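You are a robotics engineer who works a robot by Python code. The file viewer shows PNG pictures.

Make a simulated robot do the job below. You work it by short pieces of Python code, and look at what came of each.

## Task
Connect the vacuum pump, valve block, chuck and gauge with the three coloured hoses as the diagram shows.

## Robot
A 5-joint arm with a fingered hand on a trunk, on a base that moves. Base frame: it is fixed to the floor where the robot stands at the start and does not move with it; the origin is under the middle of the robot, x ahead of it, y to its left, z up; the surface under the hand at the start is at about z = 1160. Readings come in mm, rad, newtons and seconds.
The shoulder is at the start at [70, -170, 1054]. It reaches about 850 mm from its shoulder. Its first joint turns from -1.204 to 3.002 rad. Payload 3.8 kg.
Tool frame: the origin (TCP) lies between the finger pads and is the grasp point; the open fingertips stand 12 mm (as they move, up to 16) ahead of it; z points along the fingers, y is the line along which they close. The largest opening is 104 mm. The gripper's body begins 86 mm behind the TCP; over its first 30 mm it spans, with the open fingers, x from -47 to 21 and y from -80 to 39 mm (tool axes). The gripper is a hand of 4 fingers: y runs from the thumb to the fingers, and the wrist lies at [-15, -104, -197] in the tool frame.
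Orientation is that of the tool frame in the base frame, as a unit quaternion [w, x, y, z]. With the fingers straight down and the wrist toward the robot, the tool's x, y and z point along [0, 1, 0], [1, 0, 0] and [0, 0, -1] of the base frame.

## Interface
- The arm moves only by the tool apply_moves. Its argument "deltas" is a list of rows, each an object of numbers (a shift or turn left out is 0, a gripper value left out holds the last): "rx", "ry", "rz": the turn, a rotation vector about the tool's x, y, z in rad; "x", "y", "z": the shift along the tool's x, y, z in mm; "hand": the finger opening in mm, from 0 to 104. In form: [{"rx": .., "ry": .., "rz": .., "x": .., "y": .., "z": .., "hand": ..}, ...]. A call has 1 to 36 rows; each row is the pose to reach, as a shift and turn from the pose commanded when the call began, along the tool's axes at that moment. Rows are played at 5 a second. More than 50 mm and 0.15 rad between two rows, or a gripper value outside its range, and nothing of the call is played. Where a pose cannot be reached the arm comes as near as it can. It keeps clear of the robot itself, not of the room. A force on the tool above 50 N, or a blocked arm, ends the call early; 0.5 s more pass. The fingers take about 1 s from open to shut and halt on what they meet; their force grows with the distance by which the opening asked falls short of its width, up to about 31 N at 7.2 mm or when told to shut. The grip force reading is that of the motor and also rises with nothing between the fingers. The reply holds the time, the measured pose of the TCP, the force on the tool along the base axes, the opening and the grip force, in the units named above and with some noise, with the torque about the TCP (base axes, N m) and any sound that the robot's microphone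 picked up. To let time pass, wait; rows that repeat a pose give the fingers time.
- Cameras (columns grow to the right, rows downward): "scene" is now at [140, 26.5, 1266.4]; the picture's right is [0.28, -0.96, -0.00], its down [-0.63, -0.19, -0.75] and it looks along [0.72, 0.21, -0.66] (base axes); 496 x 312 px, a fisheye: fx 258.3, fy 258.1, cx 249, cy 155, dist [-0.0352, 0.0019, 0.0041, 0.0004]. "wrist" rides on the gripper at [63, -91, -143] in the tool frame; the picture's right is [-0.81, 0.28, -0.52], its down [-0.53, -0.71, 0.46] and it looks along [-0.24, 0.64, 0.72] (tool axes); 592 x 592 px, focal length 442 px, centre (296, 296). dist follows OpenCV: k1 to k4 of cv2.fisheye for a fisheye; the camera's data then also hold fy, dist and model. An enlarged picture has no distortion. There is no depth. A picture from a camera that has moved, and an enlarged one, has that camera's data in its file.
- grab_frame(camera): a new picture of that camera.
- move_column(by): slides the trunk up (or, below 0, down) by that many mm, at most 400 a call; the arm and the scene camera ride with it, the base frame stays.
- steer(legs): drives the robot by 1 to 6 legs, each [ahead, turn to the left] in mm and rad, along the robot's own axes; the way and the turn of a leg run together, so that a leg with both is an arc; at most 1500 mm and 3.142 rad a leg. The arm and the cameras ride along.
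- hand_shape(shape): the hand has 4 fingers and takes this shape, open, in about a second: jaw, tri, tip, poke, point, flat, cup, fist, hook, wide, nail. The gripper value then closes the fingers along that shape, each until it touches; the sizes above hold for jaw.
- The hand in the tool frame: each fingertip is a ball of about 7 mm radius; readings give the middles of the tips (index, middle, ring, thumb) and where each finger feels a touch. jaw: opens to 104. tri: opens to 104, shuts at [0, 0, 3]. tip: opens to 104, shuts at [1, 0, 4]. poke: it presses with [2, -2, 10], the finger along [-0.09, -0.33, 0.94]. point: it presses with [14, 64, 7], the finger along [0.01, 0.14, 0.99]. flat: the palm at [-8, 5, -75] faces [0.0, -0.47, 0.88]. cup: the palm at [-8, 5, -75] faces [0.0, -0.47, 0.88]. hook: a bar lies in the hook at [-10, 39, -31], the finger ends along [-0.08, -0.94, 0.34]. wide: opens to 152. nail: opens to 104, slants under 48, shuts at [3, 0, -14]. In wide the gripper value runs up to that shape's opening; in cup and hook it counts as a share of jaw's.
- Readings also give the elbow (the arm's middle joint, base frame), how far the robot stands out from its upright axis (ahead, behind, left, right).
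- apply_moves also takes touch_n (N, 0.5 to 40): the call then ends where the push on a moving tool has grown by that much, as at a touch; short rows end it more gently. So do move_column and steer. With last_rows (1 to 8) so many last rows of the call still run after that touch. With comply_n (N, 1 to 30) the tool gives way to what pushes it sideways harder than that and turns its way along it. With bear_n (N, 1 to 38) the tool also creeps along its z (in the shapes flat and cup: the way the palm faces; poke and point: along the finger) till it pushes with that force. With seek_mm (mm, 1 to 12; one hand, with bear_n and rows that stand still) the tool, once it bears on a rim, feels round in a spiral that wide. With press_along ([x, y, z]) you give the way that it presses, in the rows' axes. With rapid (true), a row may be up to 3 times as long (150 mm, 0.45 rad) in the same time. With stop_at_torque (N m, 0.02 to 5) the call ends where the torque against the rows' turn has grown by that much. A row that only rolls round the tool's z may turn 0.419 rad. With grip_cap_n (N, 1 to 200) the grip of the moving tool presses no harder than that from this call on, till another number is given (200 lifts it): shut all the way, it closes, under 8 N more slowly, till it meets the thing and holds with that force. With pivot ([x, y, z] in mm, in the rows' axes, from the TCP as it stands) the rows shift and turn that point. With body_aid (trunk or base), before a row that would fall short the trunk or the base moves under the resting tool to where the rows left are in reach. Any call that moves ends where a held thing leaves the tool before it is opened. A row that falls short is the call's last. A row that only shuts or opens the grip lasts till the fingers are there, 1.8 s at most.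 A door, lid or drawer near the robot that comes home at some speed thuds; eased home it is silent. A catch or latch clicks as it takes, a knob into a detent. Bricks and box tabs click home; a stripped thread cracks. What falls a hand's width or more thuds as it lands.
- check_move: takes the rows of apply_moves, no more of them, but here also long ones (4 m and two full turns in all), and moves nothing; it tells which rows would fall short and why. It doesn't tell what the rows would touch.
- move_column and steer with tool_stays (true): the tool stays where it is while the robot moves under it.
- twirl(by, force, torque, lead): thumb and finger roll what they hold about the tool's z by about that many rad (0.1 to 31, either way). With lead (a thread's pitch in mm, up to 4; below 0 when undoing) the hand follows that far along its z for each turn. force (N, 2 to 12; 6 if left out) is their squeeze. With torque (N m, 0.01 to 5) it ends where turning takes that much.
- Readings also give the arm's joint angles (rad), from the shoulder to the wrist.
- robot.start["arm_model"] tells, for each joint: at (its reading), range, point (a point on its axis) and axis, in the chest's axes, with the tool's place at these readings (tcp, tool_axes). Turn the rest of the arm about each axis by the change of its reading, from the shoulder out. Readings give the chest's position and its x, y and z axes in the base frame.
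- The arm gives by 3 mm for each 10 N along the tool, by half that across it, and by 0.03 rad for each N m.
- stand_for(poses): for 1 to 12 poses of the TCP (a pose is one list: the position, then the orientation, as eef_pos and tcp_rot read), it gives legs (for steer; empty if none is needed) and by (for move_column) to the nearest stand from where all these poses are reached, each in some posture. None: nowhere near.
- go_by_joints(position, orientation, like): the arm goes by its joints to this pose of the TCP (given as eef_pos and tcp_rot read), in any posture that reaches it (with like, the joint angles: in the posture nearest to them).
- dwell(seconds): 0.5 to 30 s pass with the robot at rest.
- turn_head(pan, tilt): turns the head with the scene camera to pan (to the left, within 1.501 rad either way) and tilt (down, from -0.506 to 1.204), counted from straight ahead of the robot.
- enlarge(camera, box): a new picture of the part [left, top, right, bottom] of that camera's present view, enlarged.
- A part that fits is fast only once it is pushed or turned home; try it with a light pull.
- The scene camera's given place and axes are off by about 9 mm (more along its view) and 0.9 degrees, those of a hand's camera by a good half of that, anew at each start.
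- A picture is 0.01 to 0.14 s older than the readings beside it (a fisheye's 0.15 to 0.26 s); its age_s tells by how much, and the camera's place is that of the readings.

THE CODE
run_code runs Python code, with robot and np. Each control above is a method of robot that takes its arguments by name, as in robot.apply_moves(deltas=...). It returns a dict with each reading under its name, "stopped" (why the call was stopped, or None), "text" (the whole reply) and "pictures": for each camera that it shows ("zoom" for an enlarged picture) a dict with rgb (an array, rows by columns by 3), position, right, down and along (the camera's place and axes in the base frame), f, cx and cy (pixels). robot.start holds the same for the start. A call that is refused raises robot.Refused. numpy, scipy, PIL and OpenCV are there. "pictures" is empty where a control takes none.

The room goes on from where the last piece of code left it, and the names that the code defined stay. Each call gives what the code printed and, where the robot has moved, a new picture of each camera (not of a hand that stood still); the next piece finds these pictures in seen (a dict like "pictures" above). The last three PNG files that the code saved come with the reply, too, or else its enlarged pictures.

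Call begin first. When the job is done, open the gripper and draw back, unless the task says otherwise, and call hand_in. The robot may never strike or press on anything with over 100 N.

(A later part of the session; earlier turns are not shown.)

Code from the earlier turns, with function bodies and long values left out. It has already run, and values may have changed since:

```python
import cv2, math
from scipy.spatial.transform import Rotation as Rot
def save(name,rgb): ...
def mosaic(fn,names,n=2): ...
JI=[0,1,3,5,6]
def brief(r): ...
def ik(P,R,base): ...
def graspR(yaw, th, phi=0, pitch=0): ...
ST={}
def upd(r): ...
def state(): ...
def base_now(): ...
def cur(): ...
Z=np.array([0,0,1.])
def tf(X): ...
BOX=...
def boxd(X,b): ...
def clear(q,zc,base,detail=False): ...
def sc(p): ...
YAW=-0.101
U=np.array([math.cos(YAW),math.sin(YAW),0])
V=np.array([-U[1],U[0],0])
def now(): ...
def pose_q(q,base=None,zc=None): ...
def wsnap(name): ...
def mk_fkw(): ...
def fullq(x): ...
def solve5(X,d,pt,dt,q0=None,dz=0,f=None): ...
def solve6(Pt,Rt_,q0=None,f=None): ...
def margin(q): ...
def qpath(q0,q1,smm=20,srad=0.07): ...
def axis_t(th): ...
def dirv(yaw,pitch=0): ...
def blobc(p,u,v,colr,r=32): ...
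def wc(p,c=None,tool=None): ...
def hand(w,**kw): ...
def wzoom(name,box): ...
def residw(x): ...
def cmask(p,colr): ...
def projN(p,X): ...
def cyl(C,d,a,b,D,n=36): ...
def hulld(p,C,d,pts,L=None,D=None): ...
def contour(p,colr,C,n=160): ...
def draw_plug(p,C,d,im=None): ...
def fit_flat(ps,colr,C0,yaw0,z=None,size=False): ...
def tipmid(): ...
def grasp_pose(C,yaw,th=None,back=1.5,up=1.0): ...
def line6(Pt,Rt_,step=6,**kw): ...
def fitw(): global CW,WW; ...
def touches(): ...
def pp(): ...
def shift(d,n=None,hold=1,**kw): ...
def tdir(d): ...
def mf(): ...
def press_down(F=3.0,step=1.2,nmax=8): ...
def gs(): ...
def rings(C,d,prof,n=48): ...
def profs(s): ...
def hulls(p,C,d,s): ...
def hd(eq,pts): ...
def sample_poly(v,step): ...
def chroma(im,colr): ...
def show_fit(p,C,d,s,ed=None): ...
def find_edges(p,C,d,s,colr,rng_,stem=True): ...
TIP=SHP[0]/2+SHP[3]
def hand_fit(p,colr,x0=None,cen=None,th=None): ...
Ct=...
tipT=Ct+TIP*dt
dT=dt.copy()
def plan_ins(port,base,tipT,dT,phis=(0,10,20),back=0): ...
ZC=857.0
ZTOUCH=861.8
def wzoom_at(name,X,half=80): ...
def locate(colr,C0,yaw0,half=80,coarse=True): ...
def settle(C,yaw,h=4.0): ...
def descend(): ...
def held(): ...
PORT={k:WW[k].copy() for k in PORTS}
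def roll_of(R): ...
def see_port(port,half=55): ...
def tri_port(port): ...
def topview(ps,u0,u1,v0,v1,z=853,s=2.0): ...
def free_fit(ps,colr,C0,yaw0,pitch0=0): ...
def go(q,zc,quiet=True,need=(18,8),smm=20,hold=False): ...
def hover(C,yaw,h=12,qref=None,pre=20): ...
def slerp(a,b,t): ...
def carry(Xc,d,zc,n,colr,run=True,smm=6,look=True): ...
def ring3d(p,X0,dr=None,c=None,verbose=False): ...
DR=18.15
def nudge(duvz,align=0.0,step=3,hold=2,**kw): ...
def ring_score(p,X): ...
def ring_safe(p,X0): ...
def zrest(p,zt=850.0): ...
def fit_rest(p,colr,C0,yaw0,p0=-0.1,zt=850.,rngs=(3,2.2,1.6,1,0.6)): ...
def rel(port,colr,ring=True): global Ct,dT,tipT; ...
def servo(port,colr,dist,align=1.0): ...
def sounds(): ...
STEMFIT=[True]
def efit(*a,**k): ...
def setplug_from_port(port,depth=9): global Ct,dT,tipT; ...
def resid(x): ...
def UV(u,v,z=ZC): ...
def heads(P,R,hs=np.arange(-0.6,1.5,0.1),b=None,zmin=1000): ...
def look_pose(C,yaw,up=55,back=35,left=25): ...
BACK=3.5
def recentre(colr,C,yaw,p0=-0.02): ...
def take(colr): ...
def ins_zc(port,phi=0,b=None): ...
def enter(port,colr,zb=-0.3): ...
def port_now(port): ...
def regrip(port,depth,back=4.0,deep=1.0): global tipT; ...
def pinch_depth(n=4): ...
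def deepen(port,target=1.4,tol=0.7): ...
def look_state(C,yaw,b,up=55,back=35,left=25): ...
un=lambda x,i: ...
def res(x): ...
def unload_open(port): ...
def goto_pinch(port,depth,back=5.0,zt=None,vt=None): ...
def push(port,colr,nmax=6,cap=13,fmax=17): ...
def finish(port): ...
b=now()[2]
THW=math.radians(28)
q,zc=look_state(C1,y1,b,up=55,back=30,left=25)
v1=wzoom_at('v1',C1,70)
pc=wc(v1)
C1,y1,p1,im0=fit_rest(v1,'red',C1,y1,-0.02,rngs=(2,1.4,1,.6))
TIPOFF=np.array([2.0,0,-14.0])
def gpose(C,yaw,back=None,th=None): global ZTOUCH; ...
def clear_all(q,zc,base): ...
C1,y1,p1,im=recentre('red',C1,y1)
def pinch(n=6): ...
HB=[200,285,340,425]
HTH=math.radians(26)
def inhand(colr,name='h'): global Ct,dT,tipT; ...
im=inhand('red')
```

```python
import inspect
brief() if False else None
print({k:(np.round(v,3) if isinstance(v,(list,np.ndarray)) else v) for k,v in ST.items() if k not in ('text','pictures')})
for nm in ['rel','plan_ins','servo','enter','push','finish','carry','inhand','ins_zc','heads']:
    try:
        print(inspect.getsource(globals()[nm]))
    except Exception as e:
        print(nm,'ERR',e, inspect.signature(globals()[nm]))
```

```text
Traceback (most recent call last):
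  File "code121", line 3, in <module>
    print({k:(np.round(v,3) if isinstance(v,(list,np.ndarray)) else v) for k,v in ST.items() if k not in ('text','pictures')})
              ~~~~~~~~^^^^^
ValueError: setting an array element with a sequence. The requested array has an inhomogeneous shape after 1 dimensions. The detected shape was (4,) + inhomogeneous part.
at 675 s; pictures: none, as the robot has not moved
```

```python
import inspect
def rel(port,colr,ring=True):
    global Ct,dT,tipT
    cen=pinch(2);p=wzoom('r',RB);Ct,dT,im=hand_fit(p,colr,cen=cen,th=HTH);tipT=Ct+TIP*dT
    P,R=cur();X=PORT[port];ok=True
    if ring:
        X,pts,ok=ring_safe(p,PORT[port])
        for a in pts[::3]: cv2.circle(im,(int(round(a[0])),int(round(a[1]))),1,(255,128,0),-1)
        if not ok: print('RING BAD',len(pts),tf(X));X=PORT[port]
    e=tf(P+R@tipT-X);d=tf(R@dT)
    print('   port',tf(X).round(1),'tip-port',e.round(1),'dir yaw %.1f pitch %.1f'%(math.degrees(d[1]),math.degrees(d[2])),'F',tf(mf()).round(1),'roll %.0f'%roll_of(R))
    return e,X,im,ok
RB=[140,270,320,450]
def Rins(phi):
    R0=graspR(YAW,HTH,math.radians(phi));a=R0@dT;ax=np.cross(a,U);ax=ax/np.linalg.norm(ax)*math.asin(np.linalg.norm(ax));return Rot.from_rotvec(ax).as_matrix()@R0
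def plan_ins(port,base,tipT,dT,phis=(0,10,20),back=0):
    out=[]
    for phi in phis:
        R=Rins(phi)
        for q,zc,mg in ik(PORT[port]-back*U-R@tipT,R,base):
            if zc>1000: out.append((phi,q,zc,mg))
    return out
print(Ct,dT,tipT)
for phi in (-10,0,10,20):
    R=Rins(phi);print('phi',phi)
    heads(PORT['pump']+9*U-R@tipT,R,hs=np.arange(0.5,1.21,0.1))
p=wsnap('w');save('t.png',p['rgb'])
```

```text
[  5.977  -1.64  -11.642] [ 0.904 -0.043  0.426] [26.103 -2.598 -2.154]
phi -10
  h 1.00 [ 0.07  0.82  1.28 -1.86  2.55] 1319 0.15 (23, 6, 'pump', 'pump')
  h 1.10 [ 0.04  0.77  0.96 -1.6   2.65] 1402 0.35 (23, 6, 'pump', 'pump')
  h 1.20 [ 0.08  0.74  0.62 -1.35  2.71] 1452 0.29 (23, 6, 'pump', 'pump')
phi 0
  h 0.90 [ 0.15  0.73  1.27 -1.74  2.53] 1343 0.27 (18, 6, 'pump', 'pump')
  h 1.00 [ 0.12  0.7   0.94 -1.45  2.63] 1428 0.37 (18, 6, 'pump', 'pump')
  h 1.10 [ 0.17  0.68  0.58 -1.2   2.69] 1479 0.31 (18, 6, 'pump', 'pump')
phi 10
  h 0.80 [ 0.23  0.62  1.18 -1.55  2.51] 1382 0.46 (14, 6, 'pump', 'pump')
  h 0.90 [ 0.22  0.61  0.83 -1.25  2.59] 1462 0.41 (14, 6, 'pump', 'pump')
phi 20
  h 0.60 [ 0.39  0.5   1.35 -1.66  2.35] 1318 0.35 (22, 6, 'pump', 'pump')
  h 0.70 [ 0.33  0.5   0.94 -1.26  2.46] 1441 0.54 (22, 6, 'pump', 'pump')
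at 675 s; pictures: t.png
```

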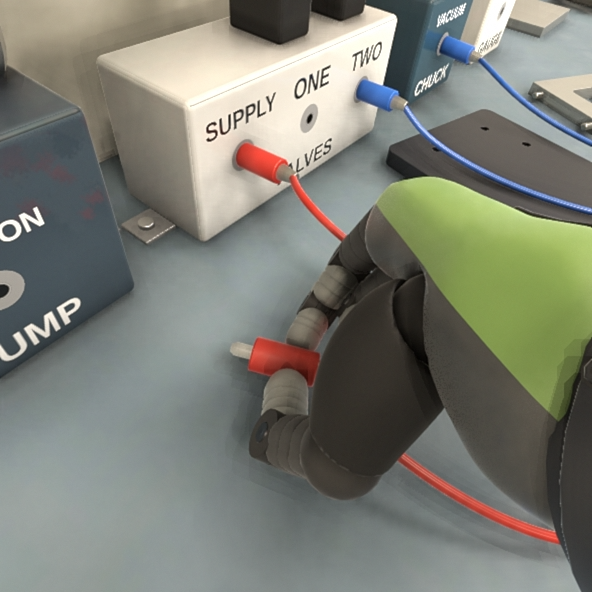

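```python
for phi in (10,14,17,20): ins_zc('pump',phi) if plan_ins('pump',np.array(base_now()),tipT,dT,(phi,)) else None
P,R=cur();print(tf(P+R@Ct),tf(R@dT),roll_of(R))
carry(PORT['pump']-(TIP+24)*U,U,1345,6,'red',run=False)
f=mk_fkw()
for zc in (1280,1310,1340,1370):
    q,e=solve5(PORT['pump']+9*U,U,tipT,dT,None,zc-ST['chest position'][2],f);print(zc,q[JI].round(2),round(e,2),round(roll_of(f(q)[1])),clear_all(q,zc,now()[2]))
```

```text
[(14, array([ 0.3 ,  0.58,  1.42, -1.76,  2.4 ]), 1310, np.float64(0.25))]
[(17, array([ 0.28,  0.54,  1.25, -1.54,  2.44]), 1374, np.float64(0.47))]
[(20, array([ 0.3 ,  0.5 ,  1.05, -1.33,  2.46]), 1429, np.float64(0.54))]
[564.969 528.23  881.179] [0.906 0.421 0.047] -0.250392896700541
1 [-0.11  0.75  1.88 -1.72  2.31] 1282 e 0.0 roll 3 (64, 23, 'table', 'table')
2 [-0.03  0.7   1.8  -1.73  2.32] 1295 e 0.0 roll 5 (68, 25, 'table', 'table')
3 [ 0.03  0.66  1.72 -1.73  2.34] 1307 e 0.0 roll 8 (66, 27, 'pump', 'table')
4 [ 0.1   0.62  1.63 -1.73  2.38] 1320 e 0.0 roll 10 (54, 29, 'pump', 'table')
5 [ 0.16  0.59  1.54 -1.72  2.42] 1332 e 0.0 roll 13 (44, 32, 'pump', 'table')
6 [ 0.22  0.55  1.45 -1.7   2.46] 1345 e 0.0 roll 15 (36, 34, 'pump', 'table')
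1280 [ 0.35  0.61  1.44 -1.82  2.36] 0.0 13 (17, 5, 'pump', 'pump')
1310 [ 0.33  0.59  1.38 -1.73  2.39] 0.0 14 (18, 5, 'pump', 'pump')
1340 [ 0.32  0.57  1.31 -1.64  2.41] 0.0 15 (19, 5, 'pump', 'pump')
1370 [ 0.31  0.54  1.22 -1.53  2.43] 0.0 17 (20, 5, 'pump', 'pump')
at 675 s; pictures: none, as the robot has not moved
```

```python
im=carry(PORT['pump']-(TIP+24)*U,U,1345,6,'red')
print(tf(mf()))
p=wsnap('w');save('t.png',mosaic([im,p['rgb']]) if False else p['rgb']);save('t2.png',im)
```

```text
w 9.2 F 2.9 [2.6, 11.4, -13.6] [1.7, -13.6, -14.6] ['touch: [[3.2, 6.2, -13.0], -, -, [1.9, -8.1, -14.3]]'] None
C [  5.47  -1.46 -11.44] ahead of pinch 3.7 yaw 5.0 pitch 0.7 sd [0.5 0.7] tip [25.53 -3.38 -1.96]
w 9.3 F 2.7 [2.6, 11.4, -13.6] [3.6, -14.3, -15.4] ['touch: [[2.3, 6.7, -12.7], -, -, [3.2, -8.5, -13.6]]'] None
C [  5.92  -1.55 -11.77] ahead of pinch 3.5 yaw 3.7 pitch 1.3 sd [0.5 0.7] tip [26.12 -2.98 -2.5 ]
w 9.3 F 2.9 [2.6, 11.4, -13.6] [3.6, -14.3, -15.4] ['touch: [[2.9, 5.4, -13.2], -, -, [3.0, -8.4, -14.1]]'] None
C [  5.72  -1.45 -11.5 ] ahead of pinch 3.7 yaw 2.5 pitch 0.3 sd [0.5 0.7] tip [25.76 -2.41 -1.84]
w 9.3 F 3.2 [2.6, 11.4, -13.6] [3.6, -14.3, -15.4] ['touch: [[3.0, 5.3, -12.2], -, -, [3.0, -7.9, -14.1]]'] None
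C [  5.87  -1.45 -11.57] ahead of pinch 3.5 yaw 3.8 pitch 2.2 sd [0.5 0.7] tip [26.21 -2.93 -2.61]
w 9.3 F 3.3 [2.6, 11.4, -13.6] [3.6, -14.3, -15.4] ['touch: [[3.0, 6.1, -13.3], -, -, [2.2, -7.6, -14.6]]'] None
C [  5.93  -1.71 -11.72] ahead of pinch 3.7 yaw 3.8 pitch 3.1 sd [0.4 0.6] tip [26.39 -3.2  -3.06]
w 9.5 F 2.8 [2.6, 11.4, -13.6] [3.1, -12.4, -15.3] ['touch: [[1.9, 5.9, -12.6], -, -, [1.4, -7.5, -13.4]]'] None
C [  5.87  -1.6  -11.69] ahead of pinch 3.8 yaw 4.8 pitch 3.5 sd [0.4 0.6] tip [26.37 -3.47 -3.19]
[ 0.127 -0.46  -0.1  ]
at 700 s; pictures: scene, wrist, t.png, t2.png
```

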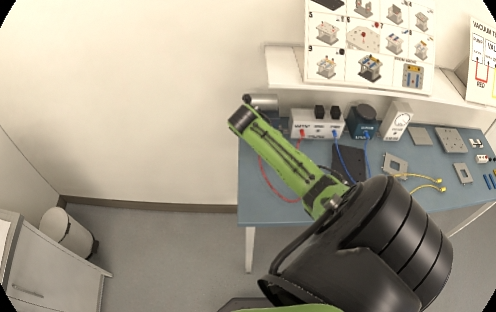

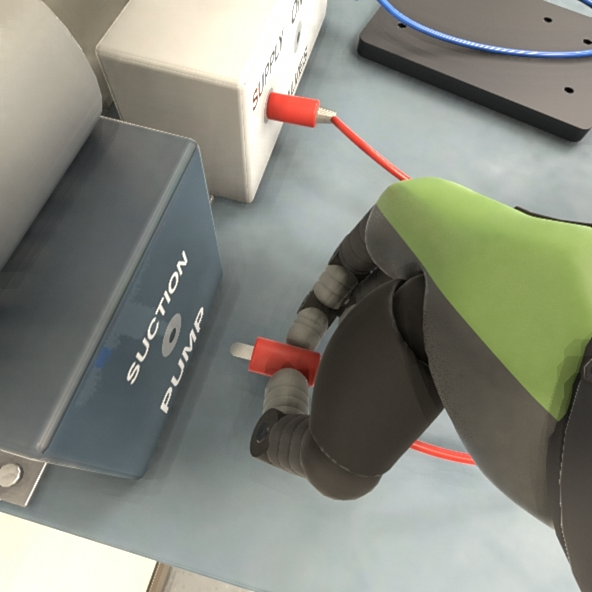

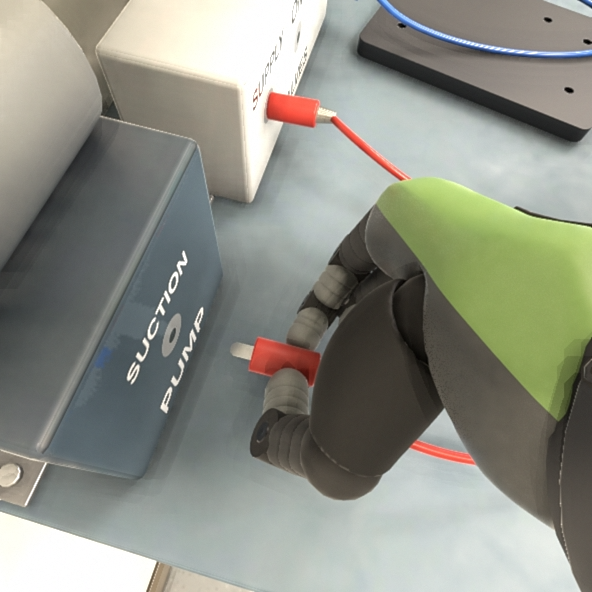

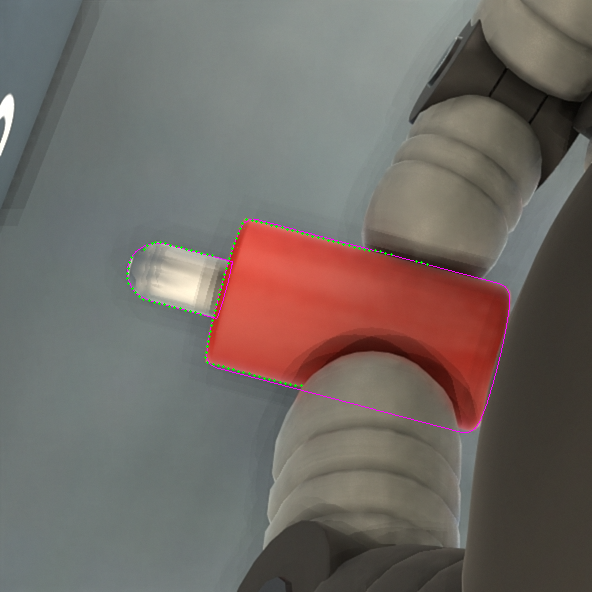

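```python
RB=[145,270,325,450]
for i in range(2): e,X,im,ok=rel('pump','red')
save('t.png',im)
```

```text
C [  5.93  -1.79 -12.01] ahead of pinch 3.1 yaw 4.4 pitch 3.0 sd [0.4 0.6] tip [26.37 -3.51 -3.35]
   port [662.8 584.1 894.8] tip-port [-24.6  -0.6   2.6] dir yaw 1.3 pitch 2.6 F [-0.3 -0.   0. ] roll 15
C [  5.86  -1.59 -11.73] ahead of pinch 3.4 yaw 4.7 pitch 3.2 sd [0.4 0.6] tip [26.32 -3.41 -3.13]
   port [662.8 584.1 894.9] tip-port [-24.6  -0.7   2.3] dir yaw 1.5 pitch 2.9 F [ 0.  -0.4 -0.4] roll 15
at 702 s; pictures: scene, wrist, t.png
```

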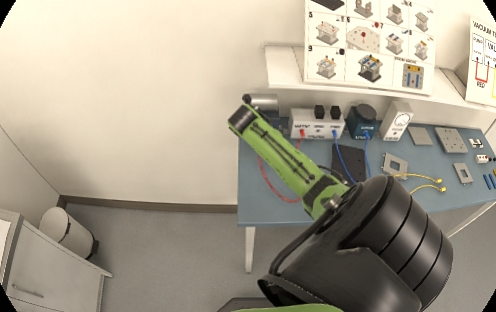

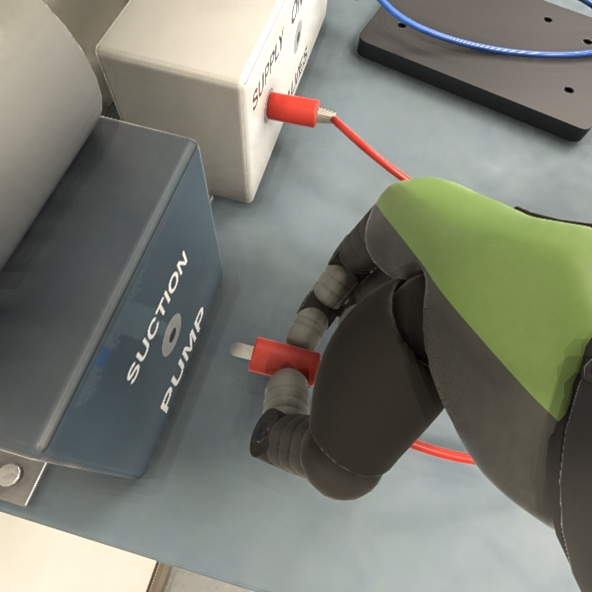

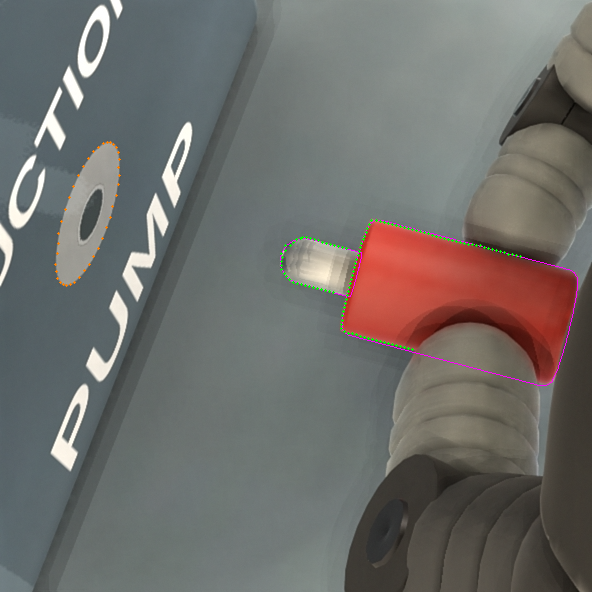

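```python
im=servo('pump','red',11)
RB=[165,275,325,435]
im=servo('pump','red',4.5)
e,X,im,ok=rel('pump','red');save('t.png',im)
```

```text
C [  5.84  -1.48 -11.61] ahead of pinch 3.5 yaw 4.8 pitch 3.2 sd [0.4 0.6] tip [26.3  -3.32 -3.01]
   port [662.8 584.1 894.8] tip-port [-24.6  -0.8   2.2] dir yaw 1.6 pitch 2.9 F [0.3 0.  0. ] roll 15
w 9.0 F 3.4 [2.6, 11.4, -13.6] [2.8, -14.2, -14.9] ['touch: [[2.4, 6.6, -12.8], -, -, [3.3, -7.2, -13.3]]'] None
C [  5.93  -2.   -11.98] ahead of pinch 3.4 yaw 4.1 pitch 3.9 sd [0.5 0.6] tip [26.52 -3.59 -3.64]
   port [663.3 582.4 895.6] tip-port [-11.    1.2   1.8] dir yaw -1.0 pitch 0.8 F [ 0.4  0.4 -0. ] roll 14
w 9.0 F 2.8 [2.6, 11.4, -13.6] [2.8, -14.2, -14.9] ['touch: [[2.2, 5.3, -12.8], -, -, [2.6, -7.5, -13.3]]'] None
C [  5.93  -1.74 -11.54] ahead of pinch 3.4 yaw 4.9 pitch 5.2 sd [0.4 0.6] tip [26.68 -3.64 -3.66]
RING BAD 41 [661.391 577.336 891.292]
   port [663.3 582.4 895.6] tip-port [-4.3  1.5 -1.6] dir yaw 0.5 pitch 1.3 F [ 0.3 -0.1 -0.2] roll 14
at 708 s; pictures: scene, wrist, t.png
```

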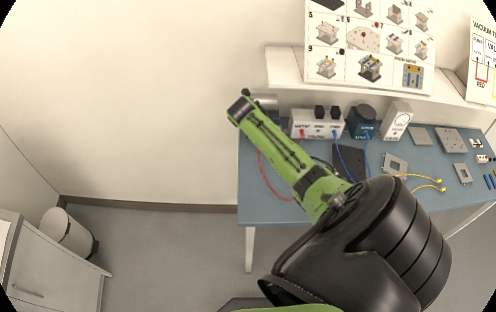

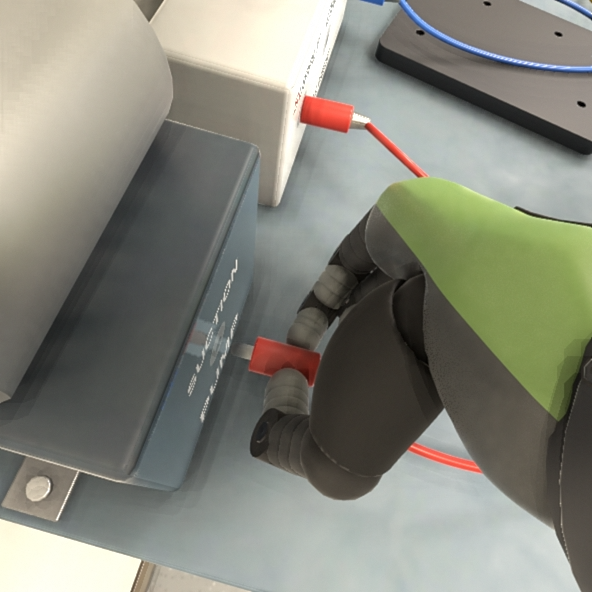

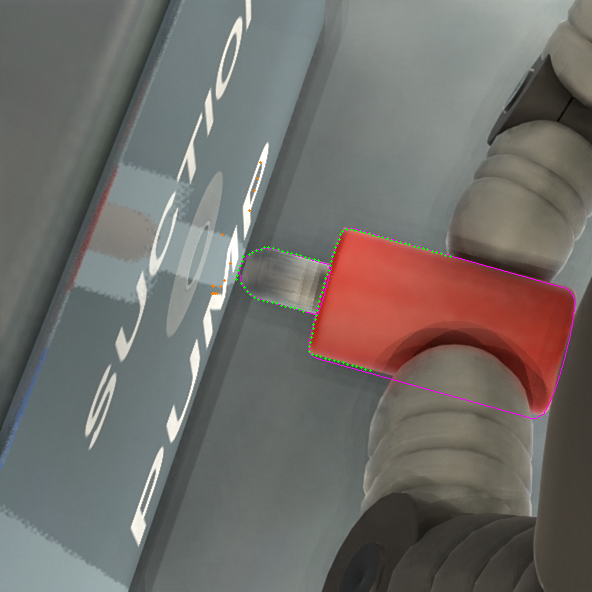

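```python
p=wzoom('r',RB);pc=wc(p)
X,pts=ring3d(p,PORT['pump'],c=np.array([194,253.]),verbose=True);print(tf(X),len(pts))
im=p['rgb'].copy()
for a in pts: cv2.circle(im,(int(round(a[0])),int(round(a[1]))),1,(255,128,0),-1)
t=np.linspace(0,2*np.pi,40,endpoint=False);circ=np.outer(np.cos(t),V)+np.outer(np.sin(t),Z)
for a in projN(pc,X+circ*DR/2): cv2.circle(im,(int(round(a[0])),int(round(a[1]))),1,(0,255,0),-1)
P,R=cur();print('tip-port',tf(P+R@tipT-X),'cam-port',tf(pc['position']-X),DR)
save('t.png',cv2.resize(im[130:400,100:370],None,fx=3,fy=3,interpolation=cv2.INTER_CUBIC))
```

```text
ring n 85 inl 85 med 0.32
[663.966 584.088 894.67 ] 85
tip-port [-4.964 -0.176 -0.622] cam-port [-23.824  52.692 167.537] 18.15
at 708 s; pictures: t.png
```

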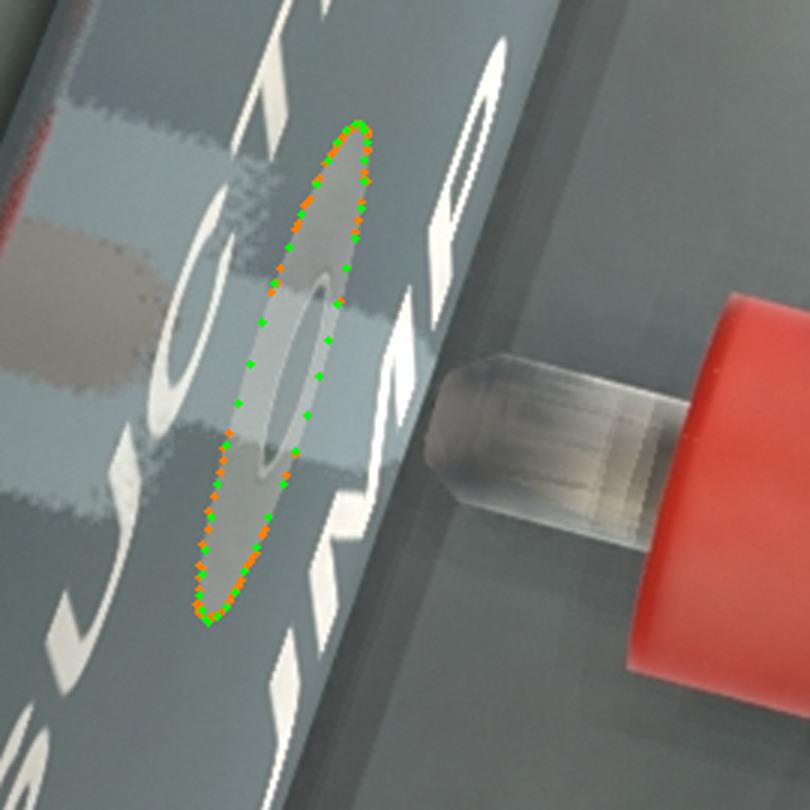

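```python
PORT['pump']=X
def ring_safe(p,X0):
    pc=wc(p);best=None;c0=projN(pc,X0);sc_=pc['f']/((X0-pc['position'])@pc['along'])
    for du in (0,-0.7,0.7,-1.4,1.4):
        for dv in (0,-1.2,1.2):
            try: X,pts=ring3d(p,X0,c=c0+np.array([du,dv])*sc_)
            except Exception as e: continue
            if np.linalg.norm(X-X0)>5: continue
            t=np.linspace(0,2*np.pi,720);E=projN(pc,X+(np.outer(np.cos(t),V)+np.outer(np.sin(t),Z))*DR/2)
            n=(np.linalg.norm(pts[:,None]-E[None],axis=2).min(1)<1.0).sum()
            if best is None or n>best[0]: best=(n,X,pts)
        if best and best[0]>75: break
    if best is None: return X0,np.zeros((0,2)),False
    return best[1],best[2],best[0]>55
e,X,im,ok=rel('pump','red')
assert ok and np.hypot(e[1],e[2])<2
PORT['pump']=X
nudge([-1.5-e[0],-e[1],-e[2]-0.2],0,step=1.0);held()
e,X,im,ok=rel('pump','red');save('t.png',im)
```

```text
C [  6.    -1.89 -11.81] ahead of pinch 3.8 yaw 6.7 pitch 8.1 sd [0.6 0.9] tip [27.06 -4.48 -5.03]
   port [664.  583.9 894.2] tip-port [-5.1  0.5  1.4] dir yaw 1.5 pitch 4.6 F [ 0.7  0.  -0.1] roll 14
w 9.0 F 3.0 [2.6, 11.4, -13.6] [2.8, -14.2, -14.9] ['touch: [[3.1, 6.2, -13.1], -, -, [3.2, -7.5, -14.4]]'] None
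C [  5.33  -1.72 -12.2 ] ahead of pinch 3.2 yaw 7.9 pitch 4.7 sd [0.4 0.6] tip [25.89 -4.76 -4.19]
   port [662.8 582.3 894.6] tip-port [-2.3  0.5 -0.2] dir yaw 3.5 pitch 1.6 F [-0.1 -0.3 -0. ] roll 14
at 712 s; pictures: scene, wrist, t.png
```

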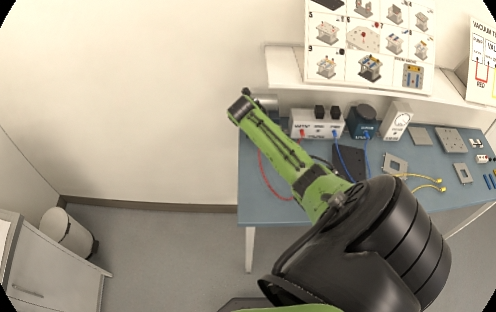

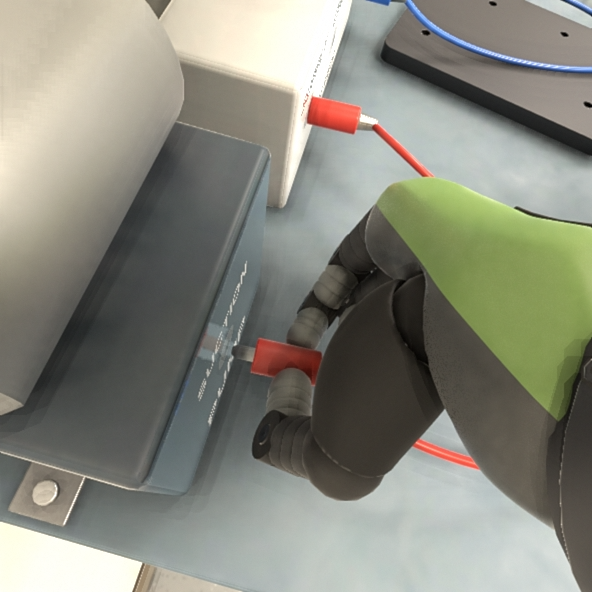

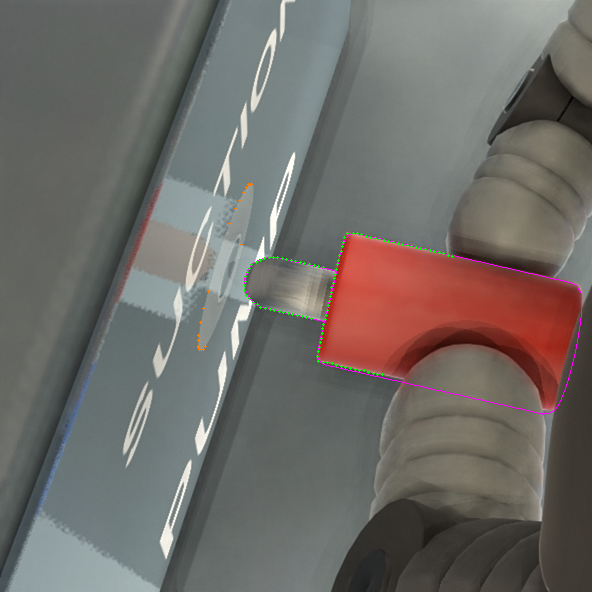

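```python
PORT['pump']=X
nudge([1.2-e[0],-e[1]*0.7,-0.2],0,step=1.0);held();print('F',tf(mf()))
ims=[wzoom('r4',[200,305,300,405])['rgb']]
STEMFIT[0]=False
for i in range(2):
    if tf(mf())[0]<-1.5: break
    nudge([1.5,0,0],0,step=0.8);print('F',tf(mf()));held();ims.append(wzoom('r4',[200,305,300,405])['rgb'])
save('t.png',np.hstack(ims))
```

```text
w 9.5 F 3.0 [2.6, 11.4, -13.6] [1.7, -14.3, -16.1] ['touch: [[1.7, 6.3, -12.6], -, -, [3.4, -8.0, -13.9]]'] None
F [-1.328  0.016  0.32 ]
F [-2.789  0.441 -0.28 ]
w 9.1 F 6.5 [3.5, 11.3, -14.2] [2.2, -12.9, -16.0] ['touch: [[3.8, 6.1, -13.8], -, -, [3.8, -8.3, -13.4]]'] None
at 714 s; pictures: scene, wrist, t.png
```

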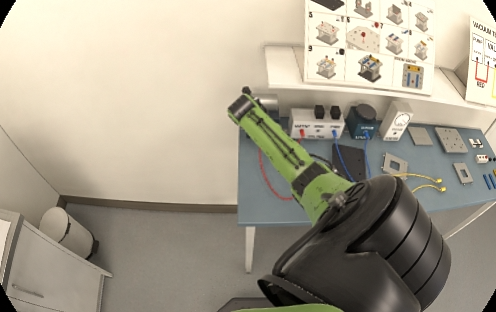

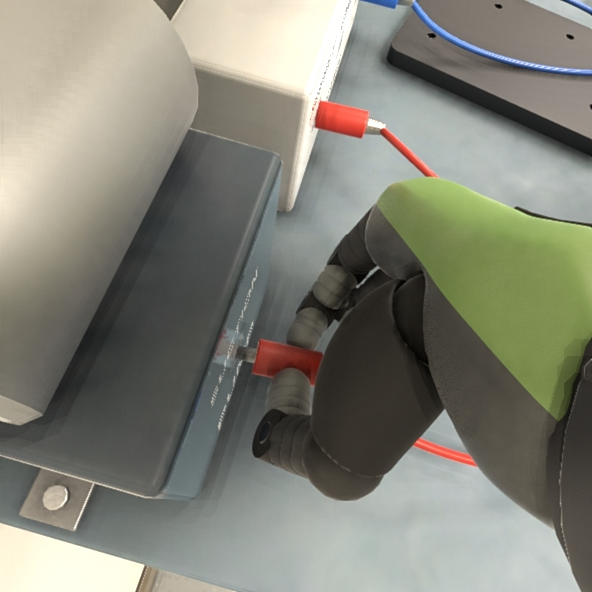

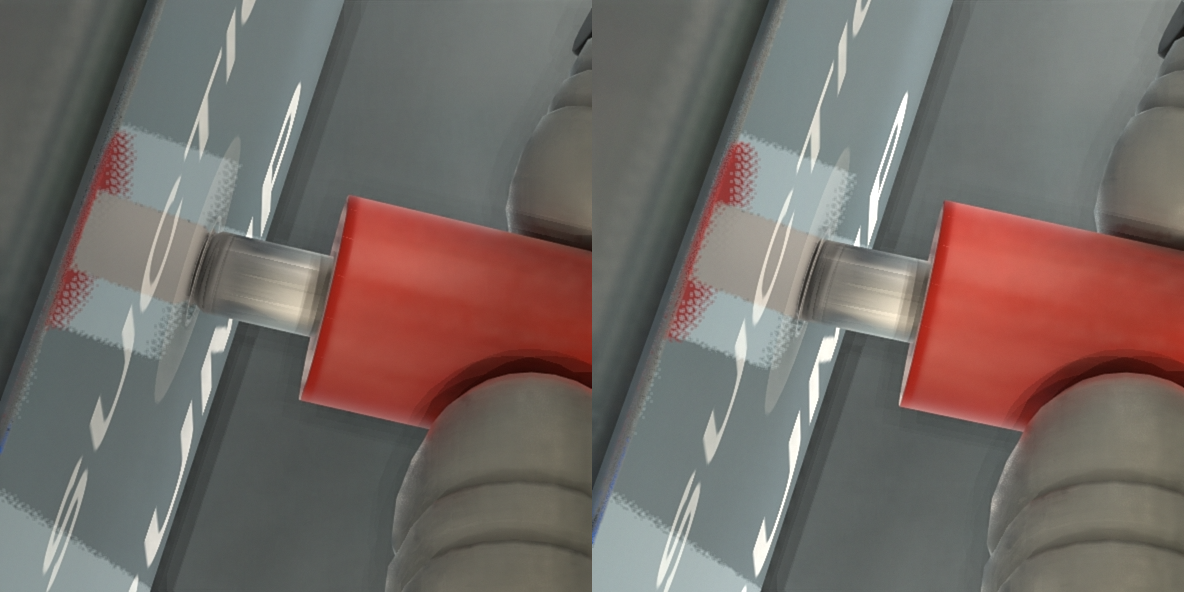

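```python
setplug_from_port('pump',2)
nudge([1.0,0.4,1.3],0,step=0.8);print('F',tf(mf()));held()
ims=[wzoom('r4',[200,305,300,405])['rgb']]
upd(robot.apply_moves(deltas=[{'hand':0}]*2,grip_cap_n=13));gs();print('F',tf(mf()))
nudge([1.5,0,0.2],0,step=0.8);print('F',tf(mf()),sounds());held()
ims.append(wzoom('r4',[200,305,300,405])['rgb'])
save('t.png',np.hstack(ims))
```

```text
F [-3.843  0.435 -0.35 ]
w 9.2 F 6.5 [3.5, 11.3, -14.2] [2.2, -12.9, -16.0] ['touch: [[3.1, 5.6, -13.7], -, -, [3.0, -8.0, -13.4]]'] None
w 8.3 F 12.9 [4.0, 10.0, -13.6] [1.9, -13.1, -15.3] ['touch: [[2.7, 5.4, -12.8], -, -, [4.1, -8.2, -11.8]]'] None
F [-3.453  0.052 -0.13 ]
F [-5.766  0.863 -0.5  ] []
w 7.8 F 12.9 [4.0, 10.0, -13.6] [1.9, -13.1, -15.3] ['touch: [[3.2, 6.4, -13.8], -, -, [3.8, -8.4, -12.2]]'] None
at 717 s; pictures: scene, wrist, t.png
```

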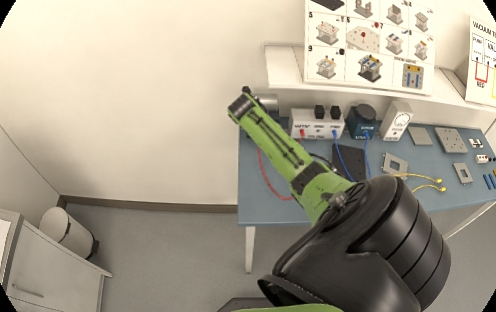

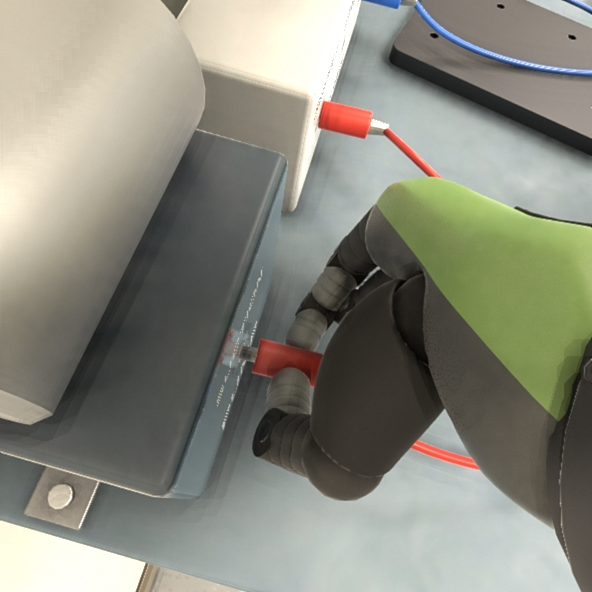

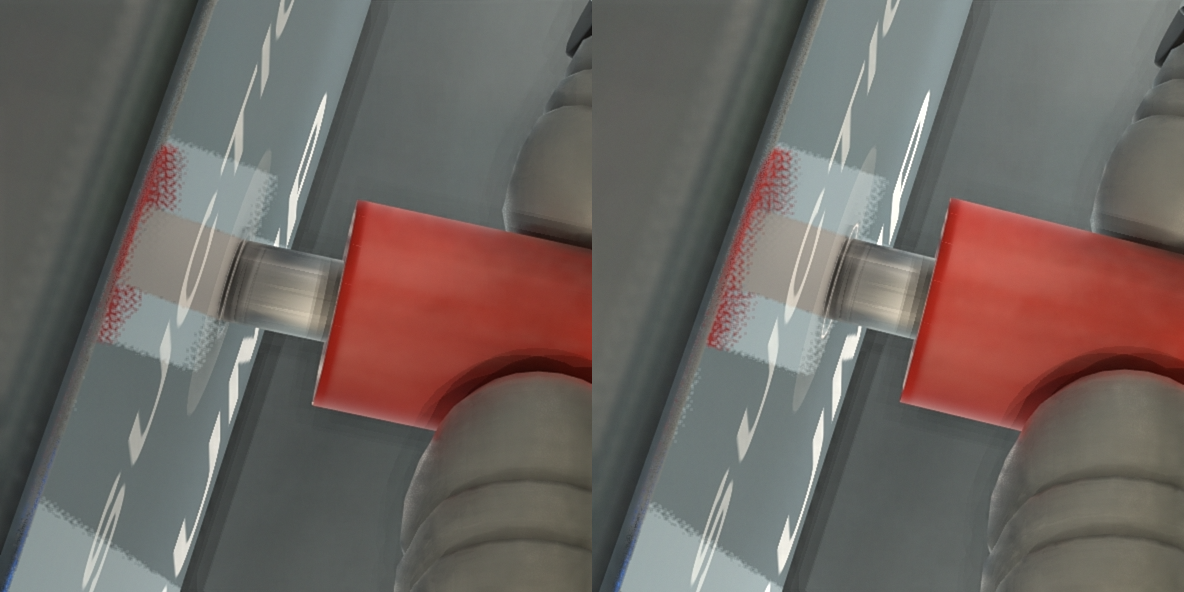

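```python
sn,ims=push('pump','red',nmax=6,cap=18,fmax=17)
print(sn)
save('t.png',np.hstack([cv2.resize(i,(400,400)) for i in ims[-4:]]))
```

```text
w 7.2 F 18.2 [2.1, 8.7, -13.5] [1.9, -13.1, -15.3] ['touch: [[2.4, 4.7, -13.2], -, -, [3.9, -8.6, -13.0]]'] None
F [-6.5  1.3 -0.3] [] [644.8 583.4 881.8] w 7.0 F 18.4 [3.8, 8.6, -14.7] [1.3, -13.2, -14.8] ['touch: [[2.2, 4.9, -12.2], -, -, [3.3, -8.1, -12.7]]'] None
F [-8.8  1.9 -0.4] [] [645.3 584.3 880.7] w 7.1 F 17.8 [3.8, 8.6, -14.7] [2.1, -13.4, -14.1] ['touch: [[2.6, 5.3, -12.7], -, -, [4.0, -8.2, -11.0]]'] None
F [-10.6   2.8  -0.1] [] [646.4 583.2 882.1] w 7.1 F 17.3 [3.8, 8.6, -14.7] [2.1, -13.4, -14.1] ['touch: [[2.6, 5.8, -12.9], -, -, [3.1, -7.8, -11.7]]'] None
F [-8.8  2.8  0.4] [] [649.2 584.8 882.9] w 6.5 F 18.0 [2.4, 9.0, -13.4] [0.9, -12.9, -16.3] ['touch: [[3.2, 4.8, -13.2], -, -, [3.5, -8.7, -12.6]]'] None
F [-11.4   3.7   1. ] [] [649.6 584.7 882.8] w 6.5 F 17.9 [4.0, 9.2, -12.8] [0.9, -12.9, -16.3] ['touch: [[3.0, 6.7, -13.4], -, -, [2.9, -8.4, -12.0]]'] None
F [-9.4  4.4  0.9] ['heard: snap'] [653.5 586.3 881.6] w 6.5 F 18.3 [4.0, 9.2, -12.8] [2.2, -12.5, -15.1] ['touch: [[2.6, 4.7, -13.3], -, -, [4.0, -7.5, -12.9]]'] None
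True
at 724 s; pictures: scene, wrist, t.png
```

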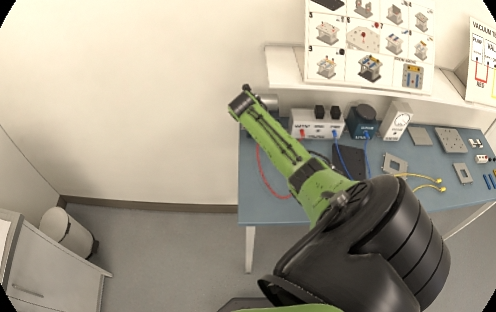

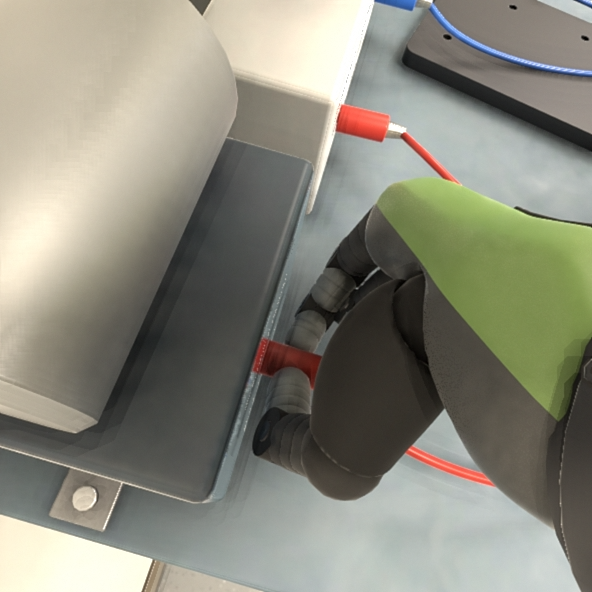

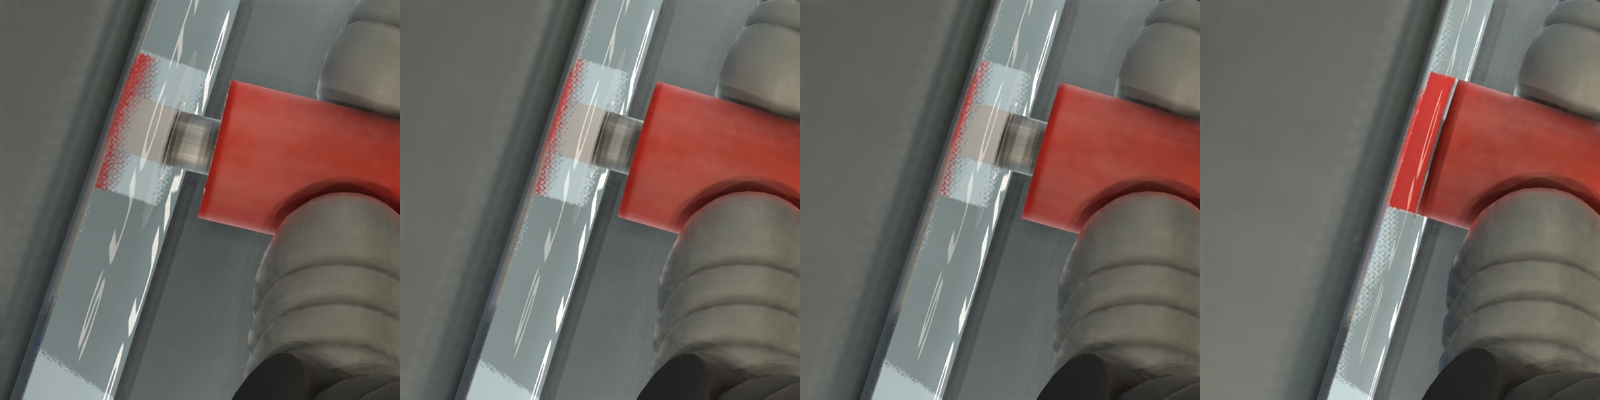

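```python
def finish(port):
    setplug_from_port(port,9)
    for i in range(3):
        F=tf(mf());nudge([1.3,float(np.clip(F[1]*0.2,-.8,.8)),0],0,step=0.7);F=tf(mf());print('seat F',F.round(1),sounds(),tf(cur()[0]).round(1))
        if F[0]<-12: break
    for i in range(10):
        nudge([-1.8,0,0],0,step=0.9);F=tf(mf());print('pull F',F.round(1),sounds(),tf(cur()[0]).round(1))
        if F[0]>2.5: break
    im0=wzoom('r4',[205,300,325,420])['rgb']
    for i in range(4):
        nudge([1.8,0,0],0,step=0.9);F=tf(mf())
        if F[0]<0.5: break
    print('F',F.round(1))
    upd(robot.apply_moves(deltas=[{'hand':w} for w in (14,20,28,28)],grip_cap_n=8));gs()
    nudge([-3,0,8],0,step=2,touch_n=4);print(tf(mf()),touches(),ST['stopped'])
    upd(robot.move_column(by=22,touch_n=4));print(ST['stopped'])
    nudge([-30,0,0],0,step=5);state();print(tf(cur()[0]))
    return im0,wzoom_at('done_'+port,PORT[port]-15*U,70)['rgb']
a,b=finish('pump');save('t.png',np.hstack([a,b]))
```

```text
seat F [-8.7  4.4 -0. ] [] [653.6 586.2 882. ]
seat F [-12.7   2.4   1.4] [] [654.  585.4 882. ]
pull F [-10.5   1.5   1.4] [] [653.7 585.4 881.9]
pull F [-7.6  1.2  0.8] [] [653.3 585.9 881.4]
pull F [-4.7  1.7  1.1] [] [652.3 586.1 882.7]
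pull F [-1.6  1.9  1.3] [] [650.4 585.3 881. ]
pull F [-0.6  0.2 -0. ] [] [647.  584.2 878.6]
pull F [4.6 1.3 0.6] [] [650.6 586.8 882.7]
F [-1.   2.9  1.8]
w 27.8 F 0.2 [2.1, 21.1, -13.2] [1.6, -23.0, -15.0] [] None
[ 0.066 -0.054 -0.12 ] [] None
None
[619.896 584.783 910.4  ]
at 742 s; pictures: scene, wrist, t.png
```

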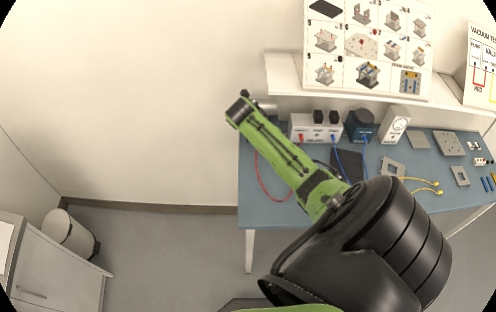

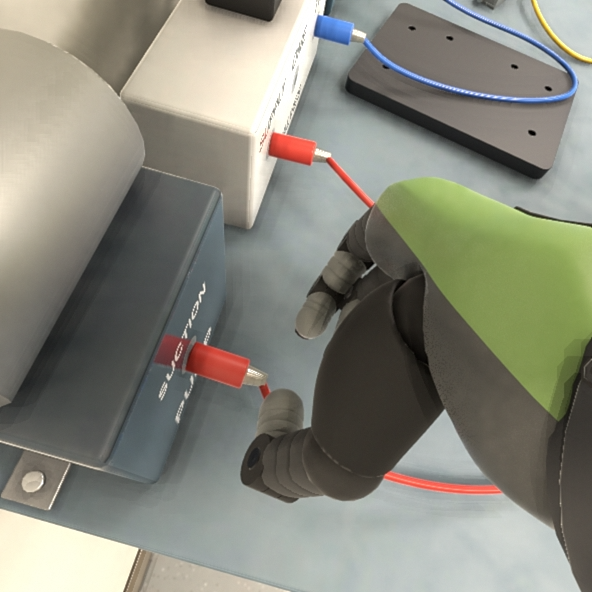

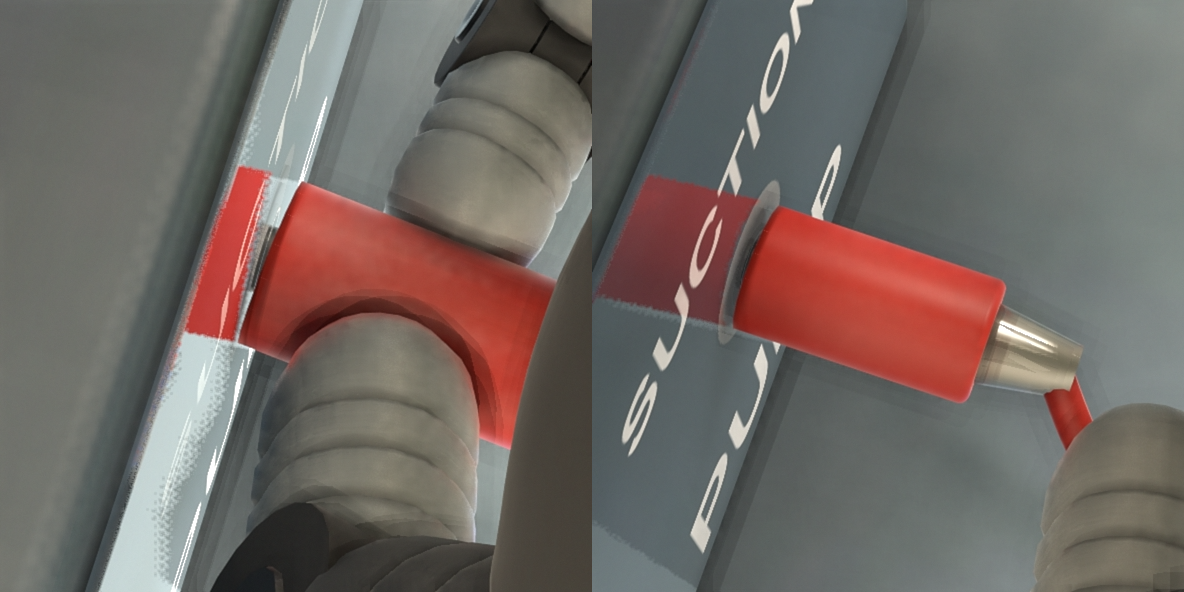

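```python
a=wzoom('a',[160,320,230,390])['rgb'];b=wzoom('b',[250,112,320,182])['rgb'];c=wzoom('c',[295,0,355,60])['rgb']
save('t.png',np.hstack([a,b,c]))
```

```text
at 742 s; pictures: t.png
```

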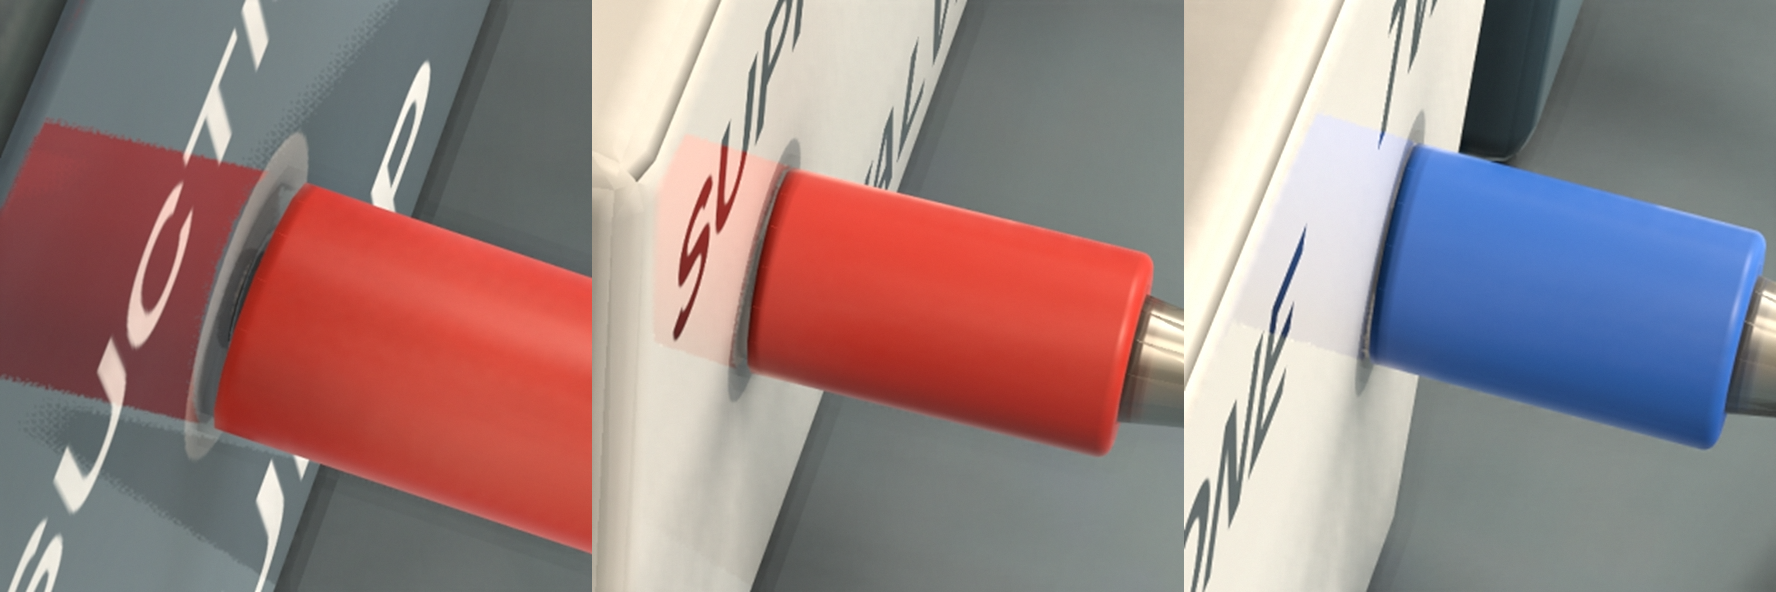

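```python
setplug_from_port('pump',9)
P,R=cur();tipT=tipT0=np.array([26.3,-3.3,-3.0]);dT=R.T@U
t=tf(P);nudge([648.5-t[0],584.3-t[1],0],0,step=4);state();print(tf(cur()[0]))
upd(robot.move_column(by=-22,touch_n=3));state();print(tf(cur()[0]),ST['stopped'],touches())
t=tf(cur()[0]);nudge([650-t[0],584.5-t[1],881.8-t[2]],0,step=1.5,touch_n=3);state();print(tf(cur()[0]),ST['stopped'],touches(),tf(mf()))
save('t.png',wzoom('a',[190,280,350,440])['rgb'])
```

```text
[647.569 584.472 911.6  ]
[646.564 584.471 888.5  ] None []
[650.125 585.032 882.3  ] None [] [ 0.14  -0.287 -0.17 ]
at 750 s; pictures: scene, wrist, t.png
```

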